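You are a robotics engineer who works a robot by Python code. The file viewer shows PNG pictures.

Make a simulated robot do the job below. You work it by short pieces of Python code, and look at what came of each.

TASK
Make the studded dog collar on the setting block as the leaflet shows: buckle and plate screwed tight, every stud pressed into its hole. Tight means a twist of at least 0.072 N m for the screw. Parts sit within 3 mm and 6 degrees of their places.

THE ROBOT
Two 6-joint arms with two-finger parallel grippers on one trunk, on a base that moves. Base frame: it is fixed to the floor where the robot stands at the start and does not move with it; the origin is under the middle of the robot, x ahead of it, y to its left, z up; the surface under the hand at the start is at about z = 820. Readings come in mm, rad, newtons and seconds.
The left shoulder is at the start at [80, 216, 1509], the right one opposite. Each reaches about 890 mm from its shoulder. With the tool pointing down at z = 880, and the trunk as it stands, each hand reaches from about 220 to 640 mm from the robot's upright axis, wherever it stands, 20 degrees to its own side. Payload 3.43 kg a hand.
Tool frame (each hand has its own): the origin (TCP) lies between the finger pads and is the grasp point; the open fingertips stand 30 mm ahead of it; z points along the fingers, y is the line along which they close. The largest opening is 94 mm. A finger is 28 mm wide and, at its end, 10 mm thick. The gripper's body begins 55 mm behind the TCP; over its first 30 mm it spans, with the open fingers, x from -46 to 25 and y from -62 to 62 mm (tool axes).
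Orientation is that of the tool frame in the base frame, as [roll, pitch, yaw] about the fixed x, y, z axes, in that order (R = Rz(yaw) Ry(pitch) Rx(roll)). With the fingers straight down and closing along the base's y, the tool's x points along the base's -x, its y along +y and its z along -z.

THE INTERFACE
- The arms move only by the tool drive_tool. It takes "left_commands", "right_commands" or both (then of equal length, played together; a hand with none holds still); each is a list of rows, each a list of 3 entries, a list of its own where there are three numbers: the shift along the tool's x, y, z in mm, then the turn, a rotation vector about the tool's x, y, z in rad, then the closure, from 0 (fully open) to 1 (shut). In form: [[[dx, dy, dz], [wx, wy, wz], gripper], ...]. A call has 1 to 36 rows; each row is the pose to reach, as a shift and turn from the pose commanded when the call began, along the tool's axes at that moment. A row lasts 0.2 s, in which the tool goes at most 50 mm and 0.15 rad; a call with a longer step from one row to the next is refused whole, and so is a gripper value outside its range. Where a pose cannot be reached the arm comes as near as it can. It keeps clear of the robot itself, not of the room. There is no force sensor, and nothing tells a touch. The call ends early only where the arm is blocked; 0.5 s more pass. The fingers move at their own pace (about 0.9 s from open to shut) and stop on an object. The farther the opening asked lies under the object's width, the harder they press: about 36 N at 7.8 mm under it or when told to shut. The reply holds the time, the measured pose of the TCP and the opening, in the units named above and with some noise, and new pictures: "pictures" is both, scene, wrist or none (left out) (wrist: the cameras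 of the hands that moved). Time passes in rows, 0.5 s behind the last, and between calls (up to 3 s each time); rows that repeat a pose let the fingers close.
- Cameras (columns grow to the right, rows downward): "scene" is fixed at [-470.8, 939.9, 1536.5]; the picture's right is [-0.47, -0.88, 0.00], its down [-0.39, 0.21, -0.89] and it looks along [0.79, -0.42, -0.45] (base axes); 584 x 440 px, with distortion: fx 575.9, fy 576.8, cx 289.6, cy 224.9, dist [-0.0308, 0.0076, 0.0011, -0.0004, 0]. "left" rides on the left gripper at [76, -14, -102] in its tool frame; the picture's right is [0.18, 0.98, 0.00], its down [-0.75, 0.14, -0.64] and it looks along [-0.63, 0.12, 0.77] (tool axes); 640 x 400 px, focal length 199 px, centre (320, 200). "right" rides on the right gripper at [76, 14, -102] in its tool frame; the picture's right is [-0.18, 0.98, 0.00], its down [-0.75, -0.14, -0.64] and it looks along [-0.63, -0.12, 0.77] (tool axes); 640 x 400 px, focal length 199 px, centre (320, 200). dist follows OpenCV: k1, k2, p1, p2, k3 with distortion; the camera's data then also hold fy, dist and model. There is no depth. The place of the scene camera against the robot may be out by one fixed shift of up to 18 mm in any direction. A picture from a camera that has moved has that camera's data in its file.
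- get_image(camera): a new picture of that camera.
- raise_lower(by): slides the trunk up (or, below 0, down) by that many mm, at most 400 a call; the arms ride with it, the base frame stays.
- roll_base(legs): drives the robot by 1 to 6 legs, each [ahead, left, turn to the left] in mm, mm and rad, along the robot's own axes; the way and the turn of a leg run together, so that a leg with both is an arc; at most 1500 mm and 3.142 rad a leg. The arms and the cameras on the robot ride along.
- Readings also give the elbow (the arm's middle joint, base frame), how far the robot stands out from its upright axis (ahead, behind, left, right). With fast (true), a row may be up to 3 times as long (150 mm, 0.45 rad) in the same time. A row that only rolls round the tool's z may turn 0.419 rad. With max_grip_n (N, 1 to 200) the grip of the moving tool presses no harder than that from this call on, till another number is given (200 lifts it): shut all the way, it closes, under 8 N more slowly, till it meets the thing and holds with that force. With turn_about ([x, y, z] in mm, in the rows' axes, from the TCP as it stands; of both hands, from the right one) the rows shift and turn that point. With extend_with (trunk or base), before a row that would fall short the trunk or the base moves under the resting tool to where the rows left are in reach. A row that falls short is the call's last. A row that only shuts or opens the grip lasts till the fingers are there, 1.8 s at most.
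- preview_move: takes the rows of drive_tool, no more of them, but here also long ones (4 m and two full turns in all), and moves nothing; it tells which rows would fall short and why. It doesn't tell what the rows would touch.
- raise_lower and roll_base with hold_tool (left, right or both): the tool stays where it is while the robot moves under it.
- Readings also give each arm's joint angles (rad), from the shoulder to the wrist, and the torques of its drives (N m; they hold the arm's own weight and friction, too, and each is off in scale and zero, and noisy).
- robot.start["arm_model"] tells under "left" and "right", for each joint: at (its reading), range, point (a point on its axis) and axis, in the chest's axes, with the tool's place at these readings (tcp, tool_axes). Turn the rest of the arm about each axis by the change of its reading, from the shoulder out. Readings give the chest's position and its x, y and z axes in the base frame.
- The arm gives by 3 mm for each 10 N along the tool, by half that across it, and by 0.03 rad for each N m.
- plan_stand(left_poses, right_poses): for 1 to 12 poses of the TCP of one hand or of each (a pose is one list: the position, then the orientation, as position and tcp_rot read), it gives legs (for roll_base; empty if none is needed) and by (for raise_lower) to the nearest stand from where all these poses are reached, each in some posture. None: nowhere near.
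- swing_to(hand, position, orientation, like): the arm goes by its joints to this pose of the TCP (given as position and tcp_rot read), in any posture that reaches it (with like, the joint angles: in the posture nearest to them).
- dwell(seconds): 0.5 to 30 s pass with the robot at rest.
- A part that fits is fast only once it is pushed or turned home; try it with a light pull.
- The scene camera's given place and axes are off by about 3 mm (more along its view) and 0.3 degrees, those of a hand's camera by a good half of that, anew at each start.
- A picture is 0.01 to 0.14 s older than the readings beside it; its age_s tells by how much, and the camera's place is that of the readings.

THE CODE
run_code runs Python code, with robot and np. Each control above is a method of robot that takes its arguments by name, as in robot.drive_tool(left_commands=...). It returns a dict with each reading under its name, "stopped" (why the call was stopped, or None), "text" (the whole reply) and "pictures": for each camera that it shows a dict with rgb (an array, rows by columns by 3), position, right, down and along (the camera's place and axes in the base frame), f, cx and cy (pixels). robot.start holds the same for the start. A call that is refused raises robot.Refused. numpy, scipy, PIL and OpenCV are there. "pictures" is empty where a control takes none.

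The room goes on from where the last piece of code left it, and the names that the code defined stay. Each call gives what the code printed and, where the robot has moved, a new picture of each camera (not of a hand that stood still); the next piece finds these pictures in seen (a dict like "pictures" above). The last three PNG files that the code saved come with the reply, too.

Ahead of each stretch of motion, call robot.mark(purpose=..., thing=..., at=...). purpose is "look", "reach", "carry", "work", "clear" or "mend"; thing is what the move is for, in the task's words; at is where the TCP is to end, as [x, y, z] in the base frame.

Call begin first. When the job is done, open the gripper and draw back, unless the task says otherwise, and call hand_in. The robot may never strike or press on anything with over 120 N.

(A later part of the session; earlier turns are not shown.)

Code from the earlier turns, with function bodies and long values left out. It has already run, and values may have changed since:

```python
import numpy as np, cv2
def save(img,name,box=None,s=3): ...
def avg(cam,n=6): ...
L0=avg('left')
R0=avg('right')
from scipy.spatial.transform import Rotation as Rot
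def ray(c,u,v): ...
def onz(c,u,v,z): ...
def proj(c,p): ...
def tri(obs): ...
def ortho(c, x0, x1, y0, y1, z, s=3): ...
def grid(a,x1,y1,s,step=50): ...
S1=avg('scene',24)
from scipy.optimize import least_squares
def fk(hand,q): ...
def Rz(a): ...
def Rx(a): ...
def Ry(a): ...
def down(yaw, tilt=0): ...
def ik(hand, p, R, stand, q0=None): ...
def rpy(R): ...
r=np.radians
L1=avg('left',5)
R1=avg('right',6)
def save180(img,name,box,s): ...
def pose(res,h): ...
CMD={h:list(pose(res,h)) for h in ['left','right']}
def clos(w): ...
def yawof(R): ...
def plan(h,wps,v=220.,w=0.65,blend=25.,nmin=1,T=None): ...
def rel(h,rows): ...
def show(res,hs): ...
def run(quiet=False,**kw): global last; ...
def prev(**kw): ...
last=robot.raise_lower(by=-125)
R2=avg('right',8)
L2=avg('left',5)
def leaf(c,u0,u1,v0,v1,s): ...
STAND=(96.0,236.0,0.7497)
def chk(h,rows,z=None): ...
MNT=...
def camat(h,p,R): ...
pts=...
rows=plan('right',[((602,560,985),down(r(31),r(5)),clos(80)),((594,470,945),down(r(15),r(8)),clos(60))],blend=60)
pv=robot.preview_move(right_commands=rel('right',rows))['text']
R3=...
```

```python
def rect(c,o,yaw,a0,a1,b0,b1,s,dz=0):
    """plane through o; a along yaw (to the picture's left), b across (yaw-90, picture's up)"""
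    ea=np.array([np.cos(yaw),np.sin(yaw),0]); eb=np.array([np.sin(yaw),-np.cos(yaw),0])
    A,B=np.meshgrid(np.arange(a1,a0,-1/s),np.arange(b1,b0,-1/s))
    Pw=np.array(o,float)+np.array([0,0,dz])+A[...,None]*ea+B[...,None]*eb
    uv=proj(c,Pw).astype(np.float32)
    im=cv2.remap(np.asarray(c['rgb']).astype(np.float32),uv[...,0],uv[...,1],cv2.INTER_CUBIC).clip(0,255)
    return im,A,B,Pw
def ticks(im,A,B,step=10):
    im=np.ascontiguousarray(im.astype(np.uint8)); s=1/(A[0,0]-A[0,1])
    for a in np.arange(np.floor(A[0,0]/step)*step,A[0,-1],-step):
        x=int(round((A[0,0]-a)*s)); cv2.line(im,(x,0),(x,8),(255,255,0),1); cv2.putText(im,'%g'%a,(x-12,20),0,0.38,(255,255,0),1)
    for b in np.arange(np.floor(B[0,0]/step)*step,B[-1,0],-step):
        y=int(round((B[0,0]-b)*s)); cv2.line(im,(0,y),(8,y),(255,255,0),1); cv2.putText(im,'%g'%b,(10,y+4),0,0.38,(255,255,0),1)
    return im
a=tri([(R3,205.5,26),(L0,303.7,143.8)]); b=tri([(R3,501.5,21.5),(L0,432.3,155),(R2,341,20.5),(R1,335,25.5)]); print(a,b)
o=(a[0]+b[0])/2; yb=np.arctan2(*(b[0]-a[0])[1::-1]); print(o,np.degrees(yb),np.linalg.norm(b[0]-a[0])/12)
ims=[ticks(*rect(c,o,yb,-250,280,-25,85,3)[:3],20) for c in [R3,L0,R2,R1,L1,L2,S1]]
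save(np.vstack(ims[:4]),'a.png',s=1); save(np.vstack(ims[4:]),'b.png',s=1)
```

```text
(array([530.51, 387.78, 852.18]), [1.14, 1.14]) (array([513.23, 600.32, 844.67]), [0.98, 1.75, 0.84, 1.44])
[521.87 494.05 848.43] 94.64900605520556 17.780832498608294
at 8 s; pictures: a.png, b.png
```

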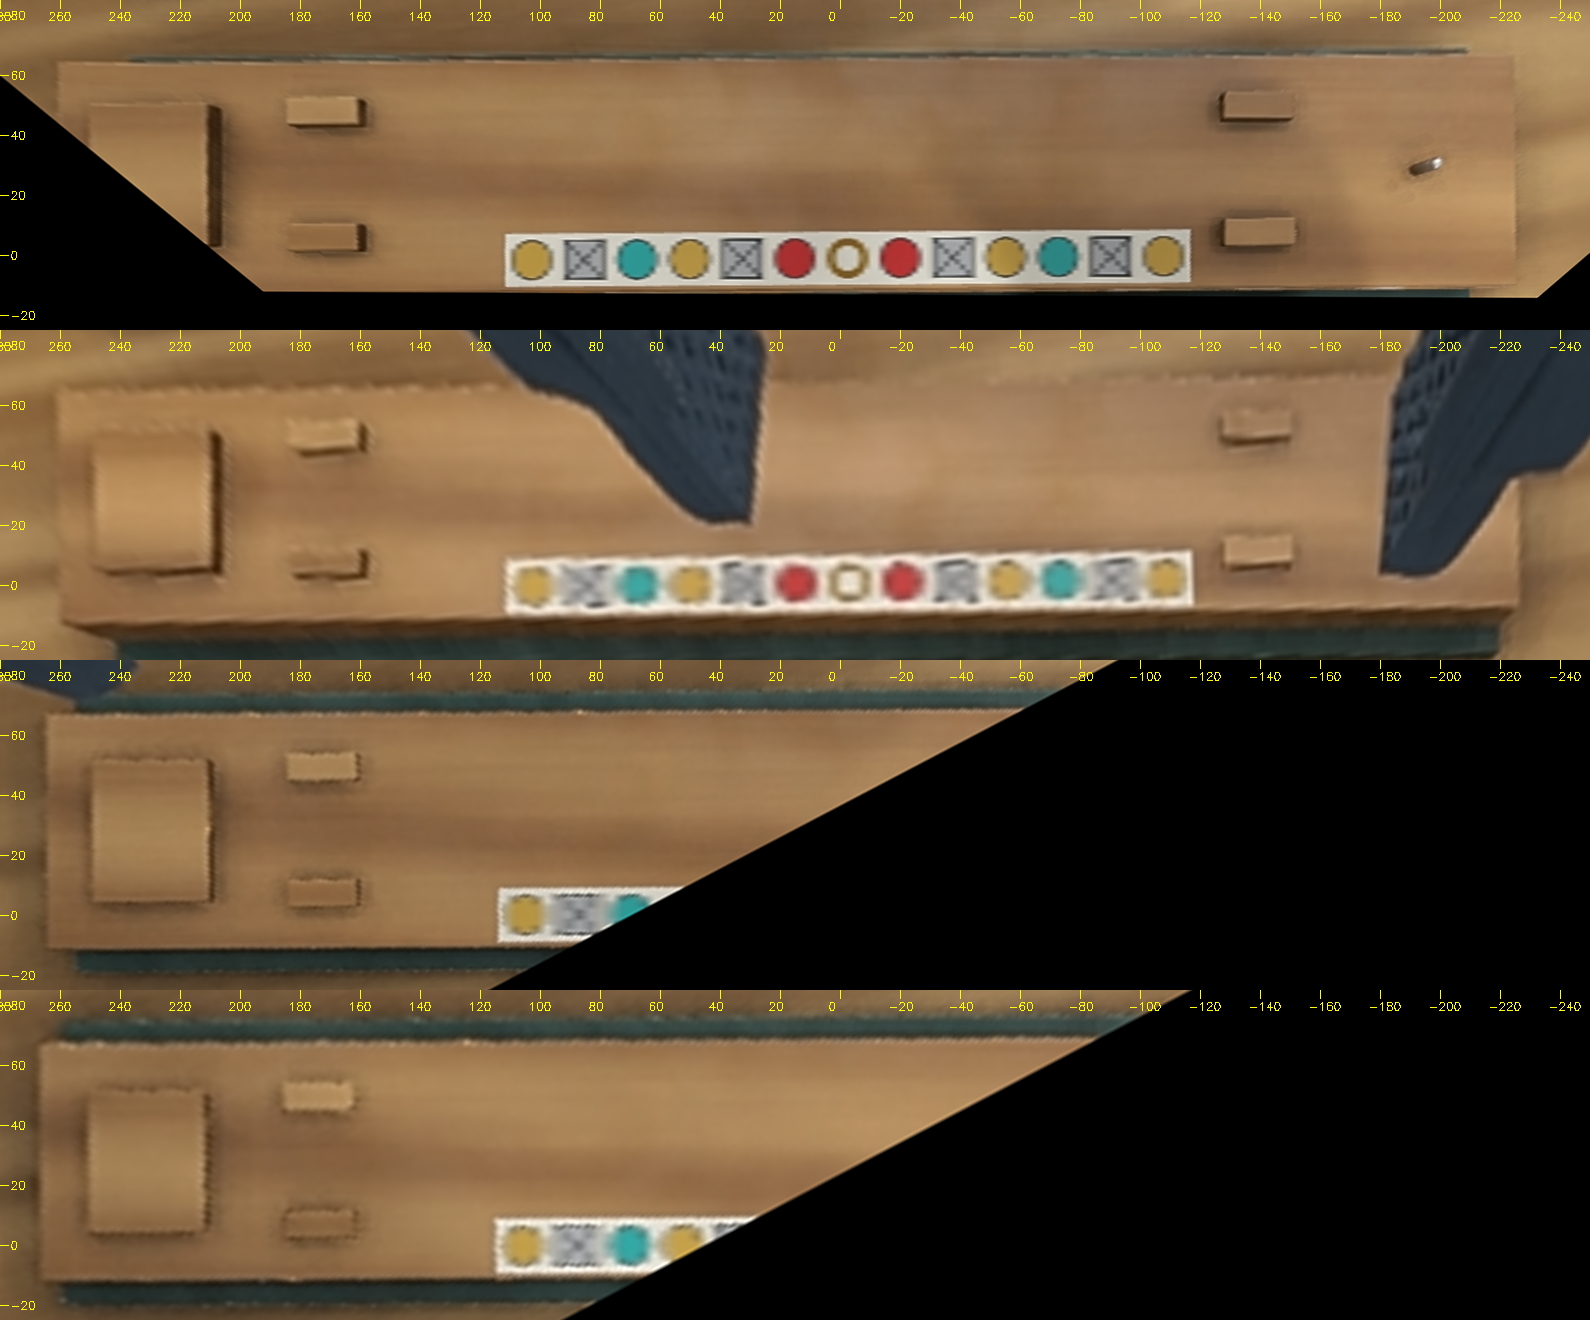

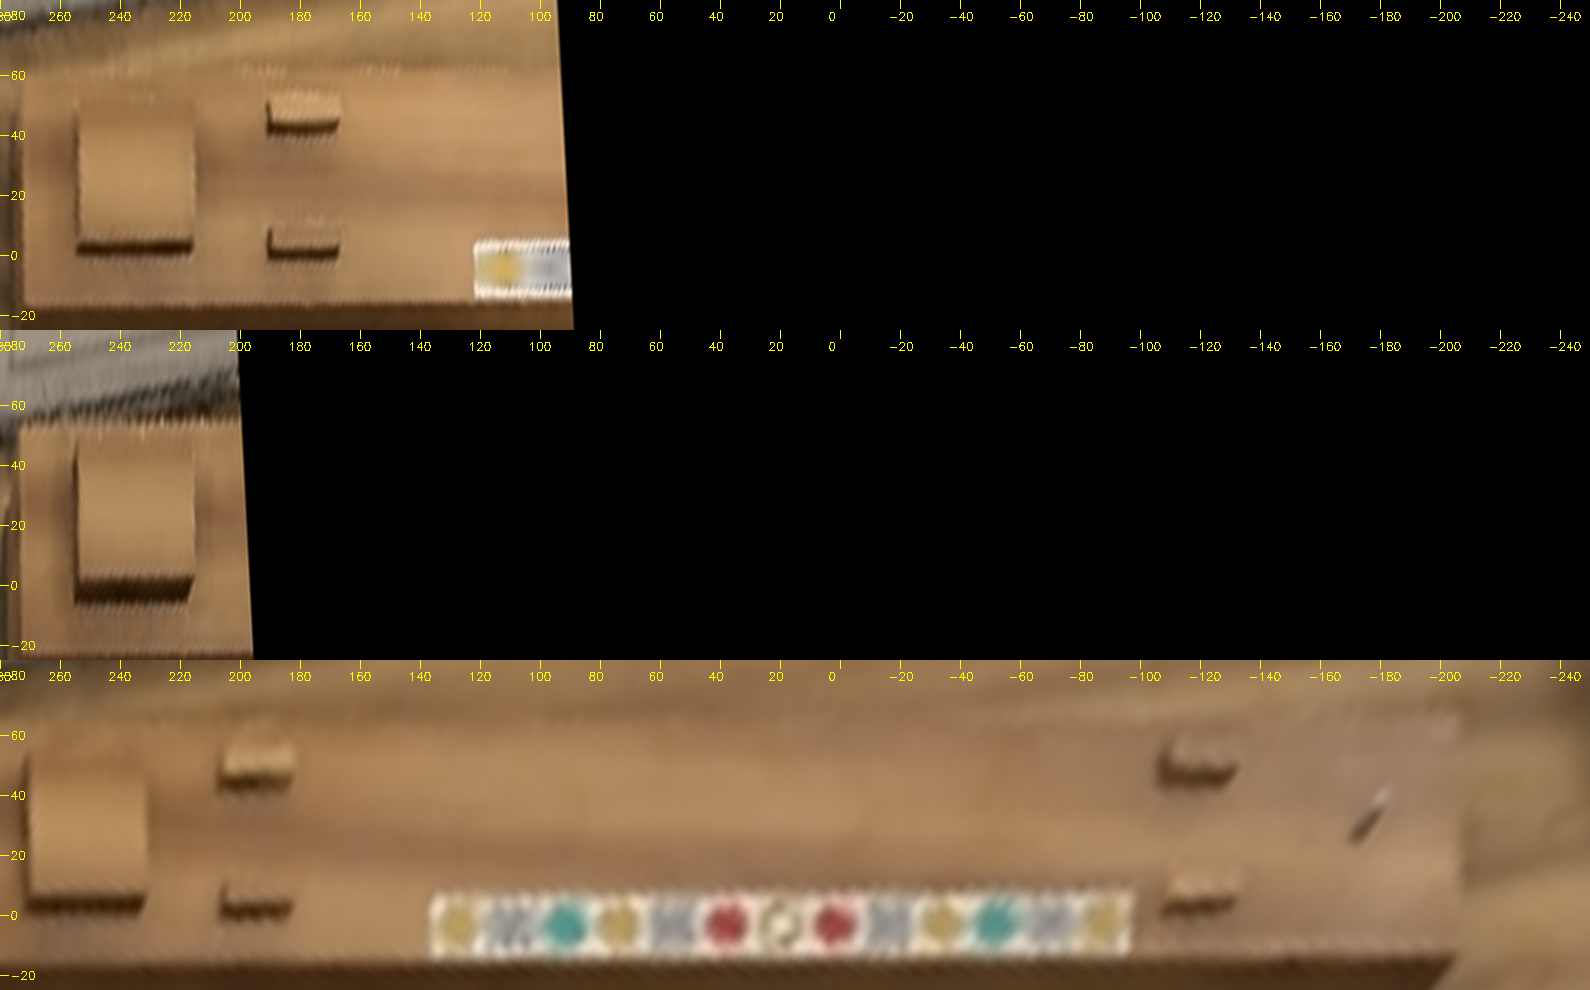

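```python
a=tri([(R0,302.6,72.8),(L0,2.4,137)]); b=tri([(R0,319.4,103.3),(L0,42.3,169.5)]); print(a,b)
o=onz(R0,352,162,838); print(o)
ys=np.radians(17.6)
im,A,B,Pw=rect(R0,o,ys,-220,230,-40,40,3.4); 
im2,A2,B2,_=rect(L0,o,ys,-220,230,-40,40,3.4)
im3,A3,B3,_=rect(R0,o,ys,-270,230,-270,40,3)
save(np.vstack([ticks(im,A,B,20),ticks(im2,A2,B2,20)]),'a.png',s=1); save(ticks(im3,A3,B3,20),'b.png',s=1)
```

```text
(array([610.3 , -82.28, 840.91]), [3.19, 3.19]) (array([666.79, -61.81, 840.48]), [3.18, 3.18])
[809.17 -10.16 838.  ]
at 8 s; pictures: a.png, b.png
```

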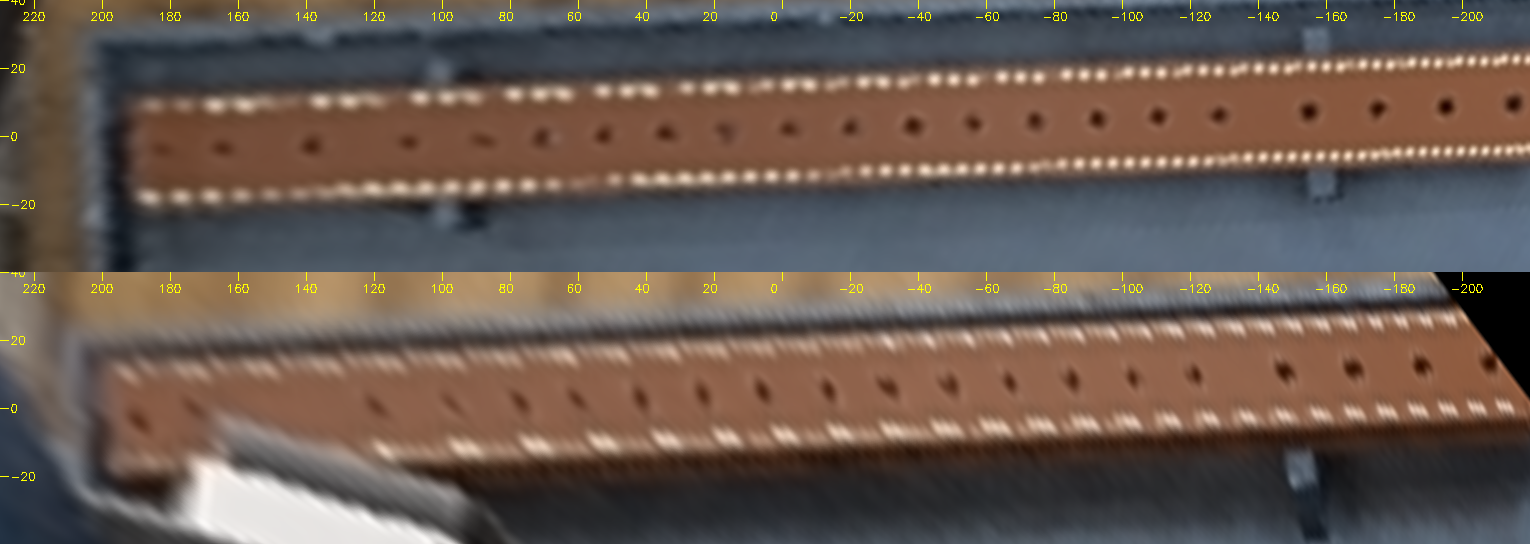

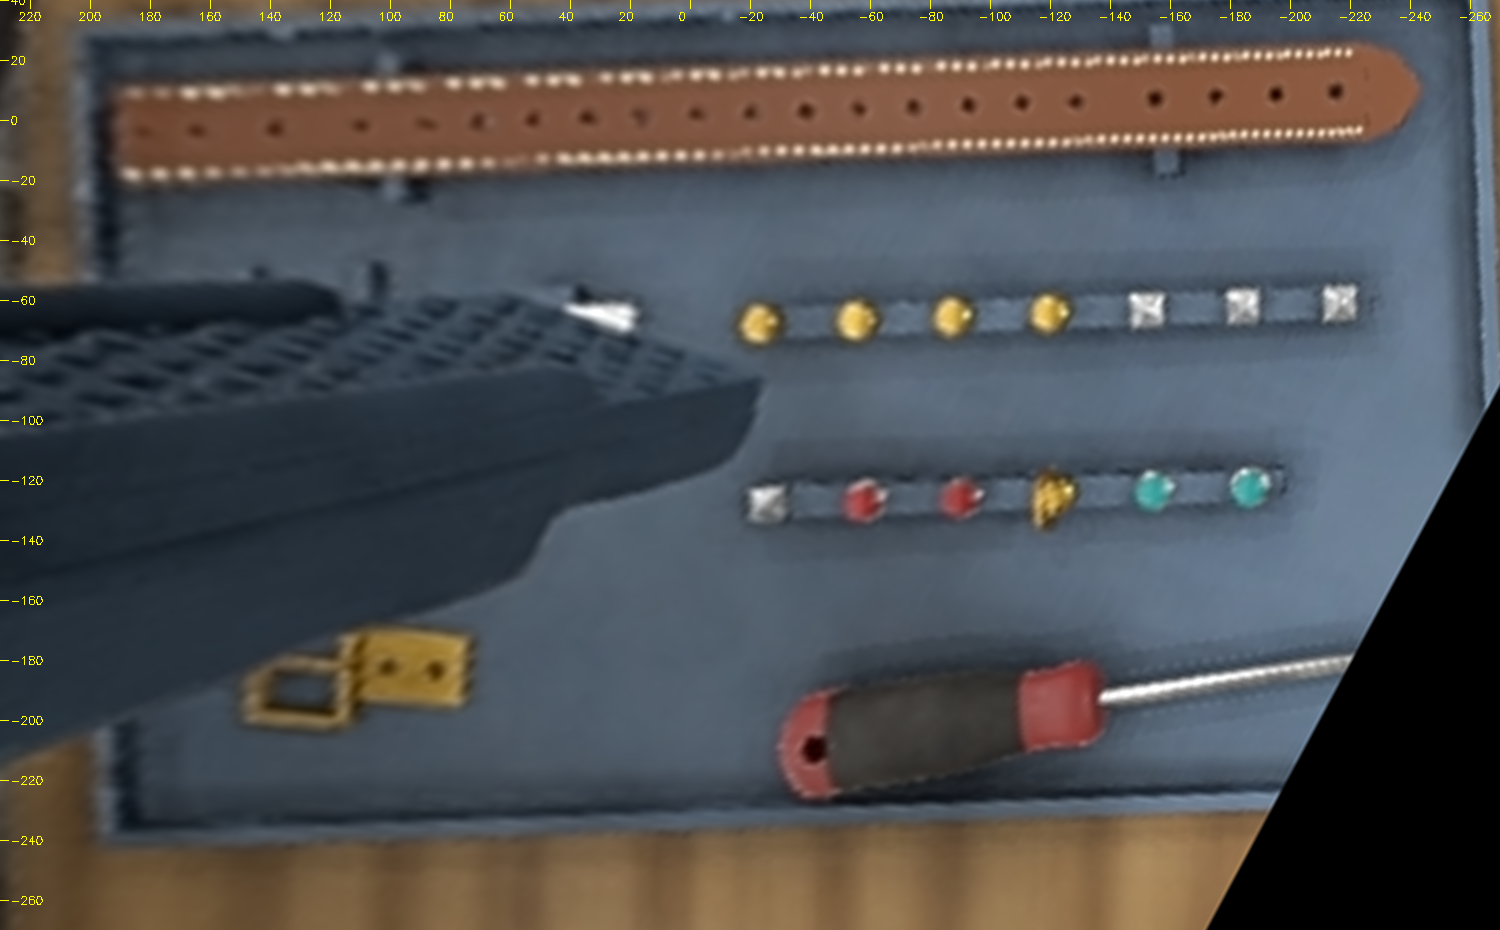

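```python
def go(h,wps,check=True,**kw):
    ex={k:kw.pop(k) for k in ['pictures','max_grip_n','quiet'] if k in kw}
    rows=plan(h,wps,**kw)
    if check:
        pv=robot.preview_move(**{h+'_commands':rel(h,rows[:36])})['text']
        if 'every row' not in pv: raise RuntimeError(pv)
    return run(**{h:rows},**ex)
V={'L0':L0,'R0':R0,'R1':R1,'L1':L1,'R2':R2,'L2':L2,'R3':R3}
def snap(h,n=5):
    c=avg(h,n); k=h[0].upper()+str(sum(1 for x in V if x[0]==h[0].upper())); V[k]=c
    c['name']=k; c['cmd']=[x.copy() for x in CMD[h]]; c['read']=pose(last,h); c['open']=last[h+'_opening']
    t,C=MNT[h]; M=np.array([c['right'],c['down'],c['along']]).T; R=Rot.from_matrix(M@C.T).as_matrix(); p=c['position']-R@t
    c['tool']=(p,R)
    print(k,'tool by camera',p,'off cmd',p-CMD[h][0],'rot off',Rot.from_matrix(R@CMD[h][1].T).as_rotvec()*57.3)
    return c
robot.mark(purpose='reach',thing='strap',at=[791,-19,915])
go('right',[((720,220,935),None,None),((791,-19,915),down(r(19.2)),clos(44))],blend=100,v=240)
R4=snap('right')
save180(R4,'a.png',(160,0,640,240),3.2)
```

```text
right at [794.2 -19.2 915.7] off cmd [ 3.2 -0.2  0.7] rot off [-0.3  -0.11  0.26] yaw 19.5 open 43.4 q [ 1.05  0.47  0.    1.35 -0.01 -1.82 -0.64] tq [-1.0, 23.22, 1.79, 7.6, -0.11, 0.15, 0.01]
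t 12.1 chest z 1384.2 stopped None
R4 tool by camera [793.8  -20.03 917.89] off cmd [ 2.8  -1.03  2.89] rot off [-0.42  0.02  0.18]
at 12 s; pictures: scene, right, a.png
```

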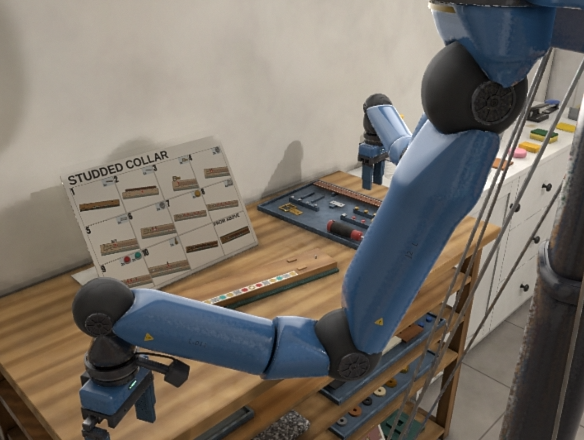

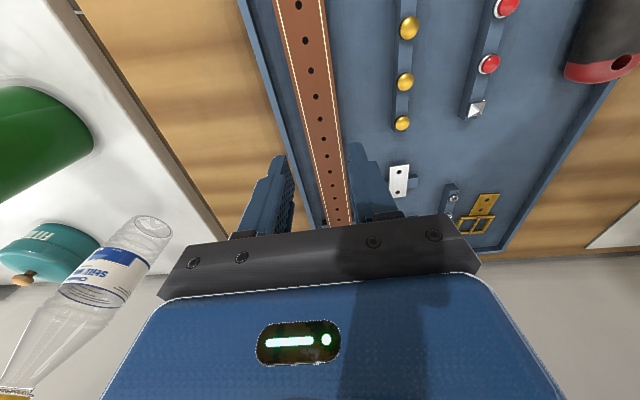

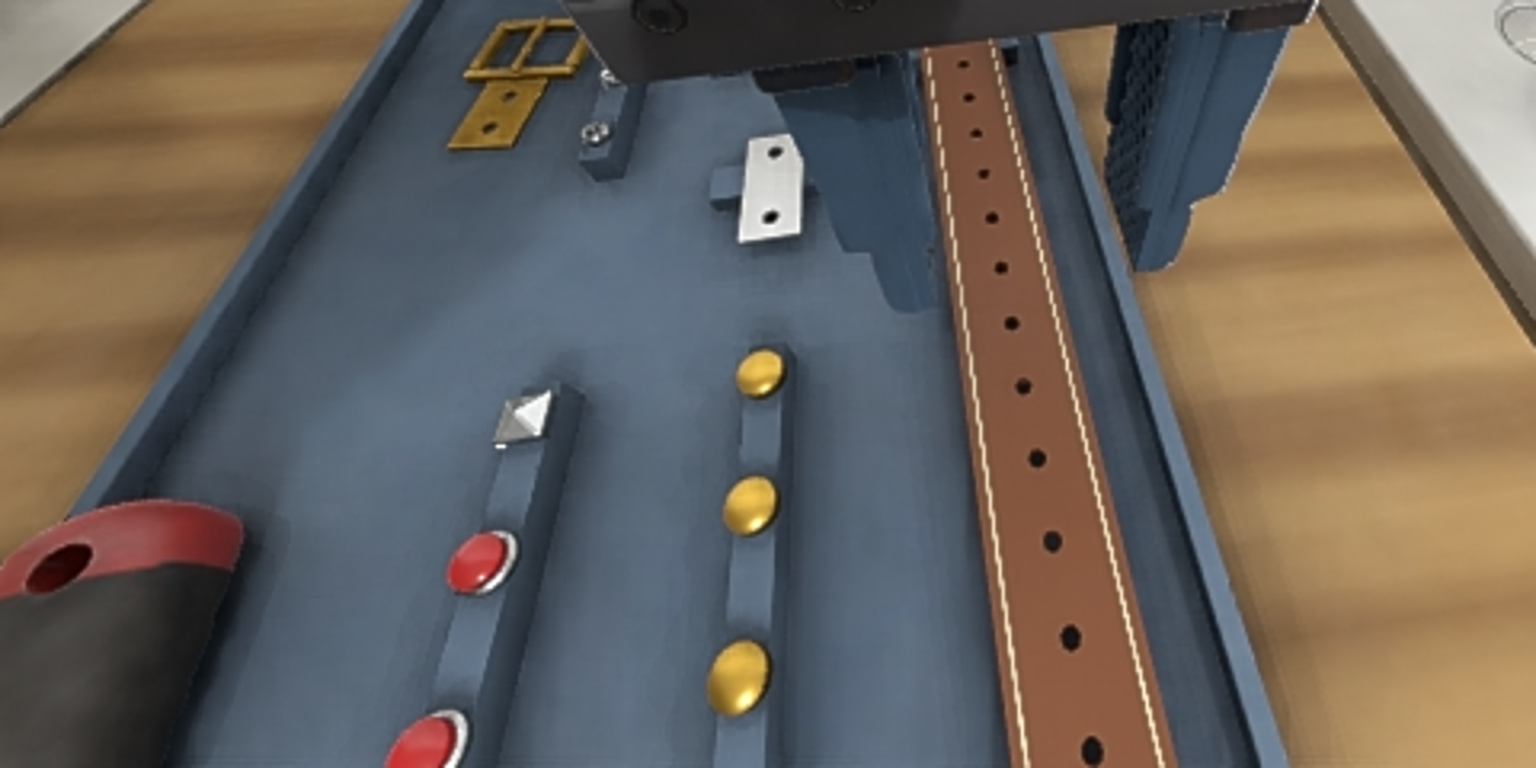

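```python
np.set_printoptions(precision=4)
print(R4['position'],R4['along'],R4['right'])
print(seen['right']['position'],seen['right']['along'],seen['right']['right'],seen['right']['age_s'])
g=robot.get_image(camera='right'); c=g['pictures']['right']; print(c['position'],c['along'],c['right'],g['taken'])
print(camat('right',*pose(last,'right')))
q=np.array(last['right_joint angles']); a,b,_=fk('right',q); Cx=np.array(last['chest axes']).T
print(Cx@a+np.array(last['chest position']), last['chest position'], last['robot x, y, heading'])
np.set_printoptions(precision=2)
```

```text
[ 717.5  -31.3 1020.5] [ 0.6344  0.093  -0.7674] [-0.1521  0.9884 -0.006 ]
[ 717.5  -31.3 1020.5] [ 0.6344  0.093  -0.7674] [-0.1521  0.9884 -0.006 ] 0.019
[ 717.5  -31.3 1020.5] [ 0.6344  0.093  -0.7674] [-0.1521  0.9884 -0.006 ] 
{'position': array([ 717.686 ,  -30.7751, 1018.1201]), 'right': array([-0.1534,  0.9882, -0.0043]), 'down': array([0.7563, 0.1202, 0.643 ]), 'along': array([ 0.6359,  0.0954, -0.7658]), 'f': 198.6, 'cx': 320.0, 'cy': 200.0}
[793.8115 -21.2013 916.6809] [95.6, 234.5, 1384.2] [96.9, 237.1, 0.753]
at 12 s; pictures: none, as the robot has not moved
```

```python
def crop(c,box,s,pts=None,step=10,gain=1.0):
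    a=(np.asarray(c['rgb'] if isinstance(c,dict) else c).astype(np.float32)*gain).clip(0,255)
    x0,y0,x1,y1=box
    U,W=np.meshgrid(np.arange(x0,x1,1/s),np.arange(y0,y1,1/s))
    im=np.ascontiguousarray(cv2.remap(a,U.astype(np.float32),W.astype(np.float32),cv2.INTER_CUBIC).clip(0,255).astype(np.uint8))
    for x in range(int(np.ceil(x0/step)*step),int(x1),step):
        X=int((x-x0)*s); cv2.line(im,(X,0),(X,8),(255,255,0),1); cv2.putText(im,str(x),(X-12,20),0,0.38,(255,255,0),1)
    for y in range(int(np.ceil(y0/step)*step),int(y1),step):
        Y=int((y-y0)*s); cv2.line(im,(0,Y),(8,Y),(255,255,0),1); cv2.putText(im,str(y),(10,Y+4),0,0.38,(255,255,0),1)
    if pts is not None:
        for u,v in np.array(pts).reshape(-1,2): cv2.drawMarker(im,(int(round((u-x0)*s)),int(round((v-y0)*s))),(255,0,255),cv2.MARKER_CROSS,7,1)
    return im
def fing(h,w):
    c=camat(h,np.zeros(3),np.eye(3))
    return proj(c,np.array([[x,s*(w/2+t),z] for s in (-1,1) for x in (-14,14) for t,z in ((0,30),(10,30),(0,0))]))
save(np.vstack([crop(R2,(220,125,420,200),7.5,fing('right',94),gain=1.4),crop(R3,(220,125,420,200),7.5,fing('right',60),gain=1.8)]),'a.png',s=1)
save(np.vstack([crop(R4,(220,125,420,200),7.5,fing('right',43.4),gain=1.4),crop(L2,(220,125,420,200),7.5,fing('left',94),gain=1.4)]),'b.png',s=1)
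```

```text
at 12 s; pictures: a.png, b.png
```

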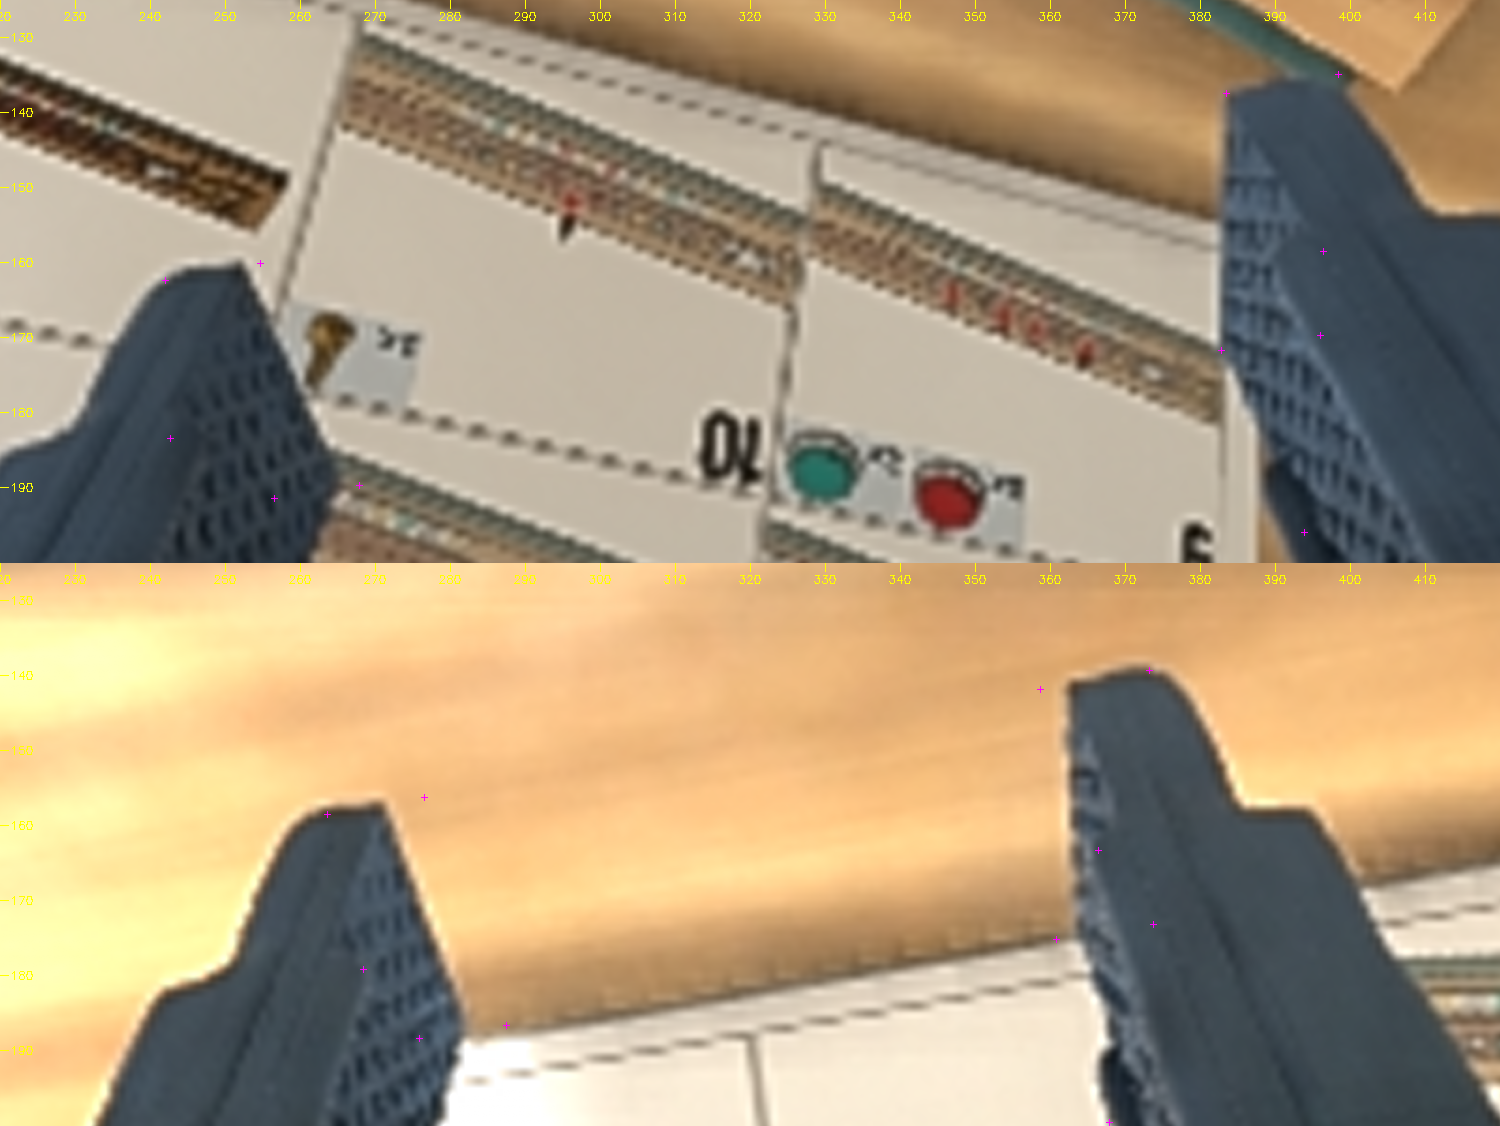

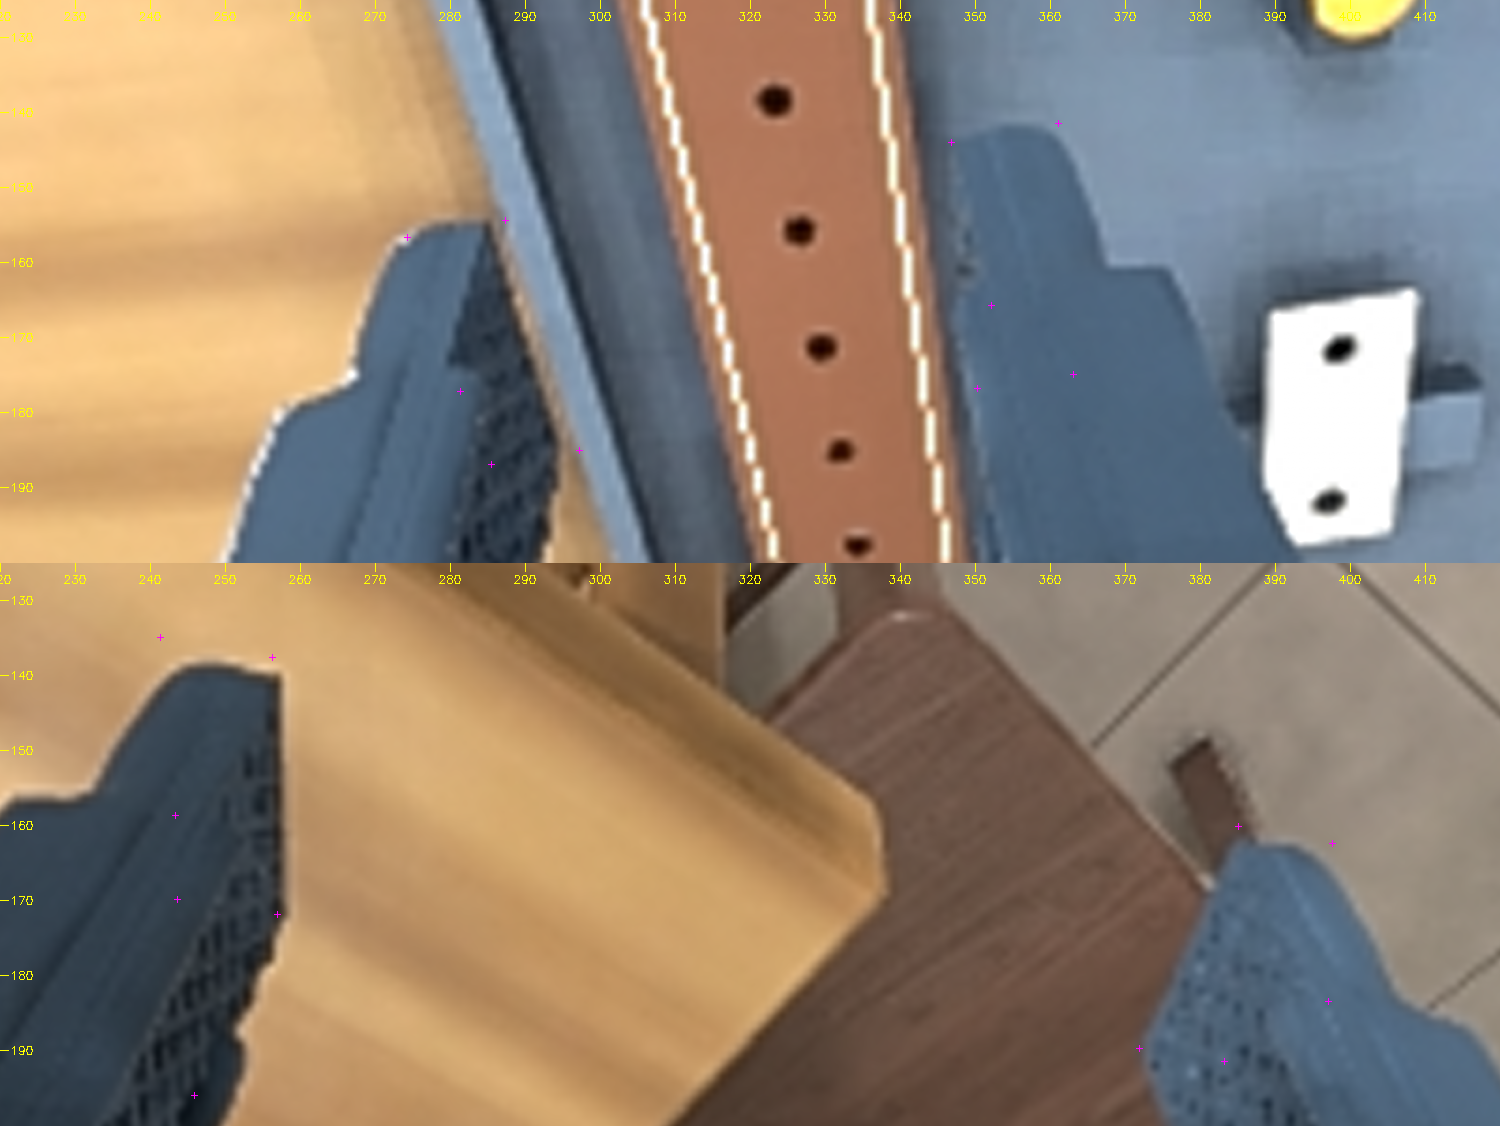

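```python
def toolof(c,h):
    t,C=MNT[h]; M=np.array([c['right'],c['down'],c['along']]).T; R=Rot.from_matrix(M@C.T).as_matrix(); return np.array(c['position'])-R@t,R
for k,c in V.items():
    c['name']=k; c['hand']='left' if k[0]=='L' else 'right'; c['tool']=toolof(c,c['hand'])
def blob(c,p,yaw,kind,rad=4.0,it=3):
    p=np.array(p,float)
    for i in range(it):
        im,A,B,Pw=rect(c,p,yaw,-rad-1,rad+1,-rad-1,rad+1,6); rr=np.hypot(A,B)
        if kind=='hole':
            g=im.sum(2); bg=np.median(g[(rr>rad*0.8)&(rr<rad+1)]); m=rr<rad; lo=g[m].min()
            w=np.clip((bg-g)-0.3*(bg-lo),0,0.5*(bg-lo))*m
        elif kind=='icon':
            m=(np.abs(A)<8.7)&(np.abs(B)<7.9); g=im.min(2); bg=np.percentile(g[m],92); lo=np.median(g[rr<5.5]) if True else 0
            lo=min(lo,np.percentile(g[m],30)); w=np.clip((bg-g)/(bg-lo+1e-6)-0.25,0,0.5)*m
        p=(Pw*w[...,None]).sum((0,1))/w.sum()
    return proj(c,p),p
def inview(uv,m=8): return m<uv[0]<640-m and m<uv[1]<400
def fr(o,yaw,a,b=0,z=0): return np.array(o,float)+a*np.array([np.cos(yaw),np.sin(yaw),0])+b*np.array([np.sin(yaw),-np.cos(yaw),0])+np.array([0,0,z])
OBS=[]  # (view,obj,local(a,b,z) key,uv,sigma)
# icons: index -6..6 (towards the buckle)
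g0={'R3':((521.87,494.05,848.43),-2.3,17.55,-1),'L0':((521.87,494.05,848.43),-2.8,17.55,1)}
for k,(o,a0,pt,b0) in g0.items():
    for i in [-6,-4,-3,-1,0,1,3,4,6]:
        uv,p=blob(V[k],fr(o,yb,a0+pt*i,b0),yb,'icon',9); OBS.append((k,'icon',i,uv,0.25))
for k,a0 in [('R2',105),('R1',106)]:
    uv,p=blob(V[k],fr(o,yb,a0,0),yb,'icon',9); OBS.append((k,'icon',6,uv,0.4))
uv,p=blob(V['R1'],fr(o,yb,70,0),yb,'icon',9); OBS.append(('R1','icon',4,uv,0.4))
ys=r(19.2); os_=np.array([791.0,-19.1,838])
HA={**{i:18.0*i for i in range(-6,7)},'a1':-135,'a2':-155,'a3':-175,'a4':-195,'p2':130,'p1':158,'b2':185,'b1':201}
for i in [-6,-5,-4,-3,-2,-1,0,1,3,4,'a1','a2','a3','a4']:
    uv,p=blob(R0,fr(os_,ys,HA[i]),ys,'hole',5); OBS.append(('R0','hole',i,uv,0.3))
for i in [-6,-5,-4,-3,-2,-1,0,1,2,3,'a1','a2','a3']:
    uv,p=blob(L0,fr(os_,ys,HA[i]+6,3),ys,'hole',6); OBS.append(('L0','hole',i,uv,0.5))
ims=[]
for i in range(-4,7):
    uv,p=blob(R4,fr(os_,ys,HA[i]),ys,'hole',6); print(i,uv,p); OBS.append(('R4','hole',i,uv,0.15))
save(crop(R4,(250,0,520,240),4.5,[x[3] for x in OBS if x[0]=='R4']),'a.png',s=1)
save(crop(R3,(170,0,540,60),4.2,[x[3] for x in OBS if x[0]=='R3']),'b.png',s=1)
```

```text
-4 [304.83  40.13] [722.6  -42.61 838.  ]
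-3 [310.54  70.26] [740.04 -36.35 838.  ]
-2 [315.3   96.19] [757.53 -30.22 838.  ]
-1 [319.61 118.56] [774.87 -23.94 838.  ]
0 [323.31 138.42] [792.45 -17.69 838.  ]
1 [326.59 155.76] [809.8  -11.48 838.  ]
2 [329.48 171.32] [827.31  -5.26 838.  ]
3 [332.04 185.15] [844.69   0.88 838.  ]
4 [334.32 197.79] [862.31   7.06 838.  ]
5 [336.68 208.94] [879.43  13.5  838.  ]
6 [338.4  219.35] [897.05  19.47 838.  ]
at 12 s; pictures: a.png, b.png
```

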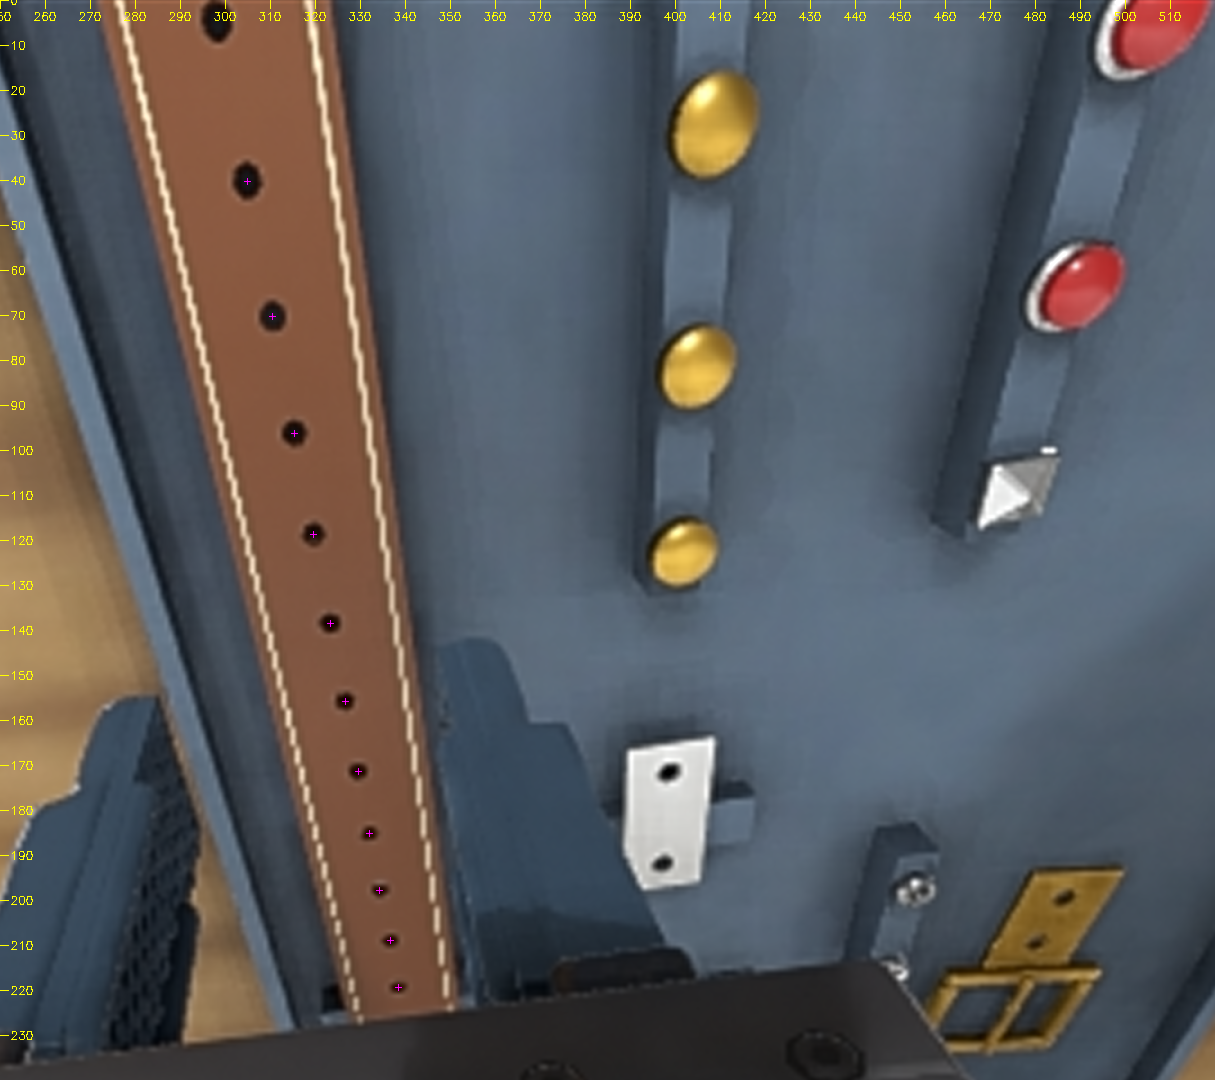

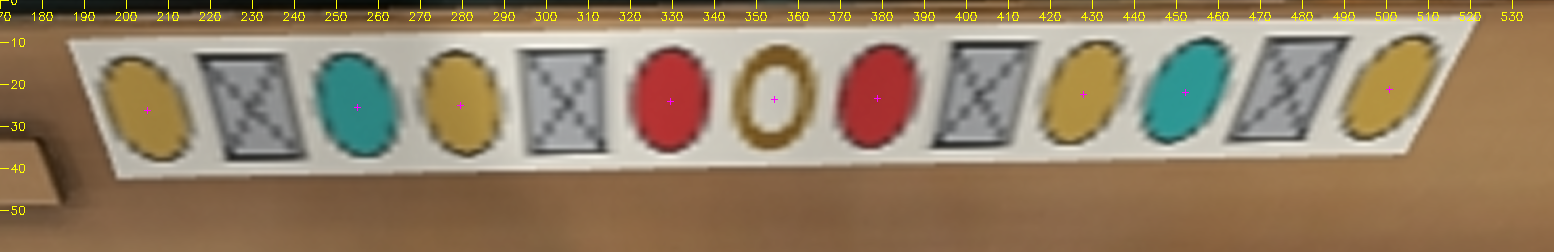

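```python
FOBS=[('right',94.1,-1,1,(252.3,160.0)),('right',94.1,-1,-1,(264.9,190.0)),('right',94.1,1,1,(383.5,137.3)),('right',94.1,1,-1,(382.7,171.3)),
('right',64.8,-1,1,(271.2,156.8)),('right',64.8,-1,-1,(282.0,187.0)),('right',64.8,1,1,(362.3,141.0)),
('right',43.4,-1,1,(285.6,154.3)),('right',43.4,-1,-1,(294.6,184.8)),('right',43.4,1,1,(346.7,143.8)),
('left',94,-1,1,(257.3,139.9)),('left',94,-1,-1,(258.0,173.5)),('left',94,1,1,(385.3,162.2)),('left',94,1,-1,(372.2,191.2))]
PAR={'m_right':np.zeros(6),'m_left':np.zeros(6),'icon':np.array([521.5,492,844.,yb]),'hole':np.array([792,-18,841.,ys]),'pitch':np.array([18.]),'fing':np.array([14.,0.])}
FREE={}
def mkcam(h,p,R,m=None):
    m=PAR['m_'+h] if m is None else m
    t,C=MNT[h]; M=R@Rot.from_rotvec(m[3:]).as_matrix()@C
    return dict(position=np.array(p)+R@(t+m[:3]),right=M[:,0],down=M[:,1],along=M[:,2],f=198.6,cx=320.,cy=200.)
def vtool(k,P=None):
    P=P or PAR; p,R=V[k]['tool']; d=P.get('v_'+k,np.zeros(6)); return p+d[:3],Rot.from_rotvec(d[3:]).as_matrix()@R
def vcam(k,P=None):
    P=P or PAR; h=V[k]['hand']; c=mkcam(h,*vtool(k,P),P['m_'+h]); c['rgb']=V[k]['rgb']; return c
def objpt(obj,key,P):
    if obj=='pt': return P['p_'+key]
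    x=P[obj]
    if isinstance(key,tuple): return fr(x[:3],x[3],*key)
    a=key*P['pitch'][0] if isinstance(key,(int,np.integer)) else HA[key]*P['pitch'][0]/18
    return fr(x[:3],x[3],a)
def BA(verbose=True,fixpitch=0.5,only=None):
    views=sorted({o[0] for o in OBS})
    for k in views: PAR.setdefault('v_'+k,np.zeros(6))
    for o in OBS:
        if o[1]=='pt' and 'p_'+o[2] not in PAR:
            PAR['p_'+o[2]]=tri([(vcam(x[0]),*x[3]) for x in OBS if x[1]=='pt' and x[2]==o[2]])[0]
    keys=list(PAR) if only is None else only; sz=np.cumsum([0]+[len(PAR[k]) for k in keys])
    def unp(x): return {**PAR,**{k:x[sz[i]:sz[i+1]] for i,k in enumerate(keys)}}
    def f(x,split=False):
        P=unp(x); cams={k:vcam(k,P) for k in views}
        e=[(proj(cams[k],objpt(obj,key,P))-uv)/s for k,obj,key,uv,s in OBS]
        fc={h:mkcam(h,np.zeros(3),np.eye(3),P['m_'+h]) for h in ['left','right']}
        ef=[(proj(fc[h],[sx*P['fing'][0],sy*(w/2+P['fing'][1]),30])-uv)/0.4 for h,w,sy,sx,uv in FOBS]
        pr=[P['m_'+h]/np.r_[[1.7]*3,[.004]*3] for h in ['left','right']]+[P['v_'+k]/np.r_[[.8]*3,[.0015]*3] for k in views]+[(P['pitch']-18)/fixpitch,(P['fing']-[14,0])/0.7]
        if split: return e,ef
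        return np.concatenate(e+ef+pr)
    s=least_squares(f,np.concatenate([PAR[k] for k in keys]),x_scale='jac',loss='soft_l1',f_scale=2.0)
    PAR.update(unp(s.x)); sd=np.sqrt(np.diag(np.linalg.pinv(s.jac.T@s.jac))); SD={k:sd[sz[i]:sz[i+1]] for i,k in enumerate(keys)}
    if verbose:
        for k in keys:
            m=np.ones(len(PAR[k]))
            if k[:2] in('m_','v_'): m[3:]=57.3
            elif len(m)==4: m[3]=57.3
            if k[:2]!='v_' or verbose>1: print(k,PAR[k]*m,'+-',SD[k]*m)
        e,ef=f(s.x,True)
        print({k:round(float(np.sqrt(np.mean([np.sum(x**2)*o[4]**2 for x,o in zip(e,OBS) if o[0]==k]))),2) for k in views},'fingers',np.sqrt(np.mean(np.square(ef)))*.4)
BA(2)
```

```text
m_right [-0.79  0.4   1.08 -0.06 -0.02 -0.19] +- [0.54 0.35 0.84 0.11 0.11 0.1 ]
m_left [ 2.05 -0.51 -1.45  0.07  0.1   0.16] +- [0.59 0.42 0.79 0.12 0.15 0.1 ]
icon [522.65 492.75 843.85  95.19] +- [0.7  0.55 1.2  0.11]
hole [790.5  -16.99 841.88  19.8 ] +- [0.91 0.68 1.32 0.12]
pitch [17.9] +- [0.05]
fing [13.86  0.55] +- [0.13 0.24]
v_L0 [-0.53  0.88  0.09  0.01  0.01 -0.05] +- [0.61 0.66 0.63 0.08 0.08 0.08]
v_R0 [ 0.47  0.14  0.84  0.01 -0.05  0.01] +- [0.69 0.66 0.83 0.08 0.08 0.07]
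v_R1 [-0.05 -0.64  0.01 -0.04  0.    0.01] +- [0.61 0.67 0.8  0.08 0.08 0.09]
v_R2 [-0.36 -0.16  0.02 -0.01  0.01  0.  ] +- [0.57 0.6  0.8  0.08 0.08 0.09]
v_R3 [ 0.41 -0.28  0.05 -0.   -0.01 -0.01] +- [0.5  0.5  0.67 0.08 0.08 0.08]
v_R4 [ 0.06  0.12 -1.12 -0.    0.   -0.01] +- [0.64 0.65 0.8  0.09 0.08 0.07]
{'L0': 0.19, 'R0': 0.16, 'R1': 0.11, 'R2': 0.08, 'R3': 0.12, 'R4': 0.08} fingers 0.25189783901923585
at 12 s; pictures: none, as the robot has not moved
```

```python
def vheight(c,bot,top,zb):
    p=onz(c,*bot,zb); zs=np.arange(-30,40,0.1); uv=proj(c,p+zs[:,None]*np.array([0,0,1])); d=np.linalg.norm(uv-top,axis=1); return p,zs[d.argmin()],d.min()
save(np.hstack([crop(L0,(100,58,140,88),16,step=5,gain=1.3),crop(L0,(0,118,50,148),16,step=5,gain=1.5)]),'a.png',s=1)
h=PAR['hole']
save(np.vstack([ticks(*rect(vcam('R4'),h[:3],h[3],-90,110,-45,45,7)[:3]),ticks(*rect(vcam('R3'),h[:3],h[3],-90,110,-30,30,7)[:3])]),'b.png',s=1)
h=PAR['icon']
save(np.vstack([ticks(*rect(vcam('R3'),h[:3],h[3],-230,-90,-12,70,8)[:3]),ticks(*rect(vcam('R2'),h[:3],h[3],130,270,-12,70,8)[:3])]),'c.png',s=1)
```

```text
at 12 s; pictures: a.png, b.png, c.png
```

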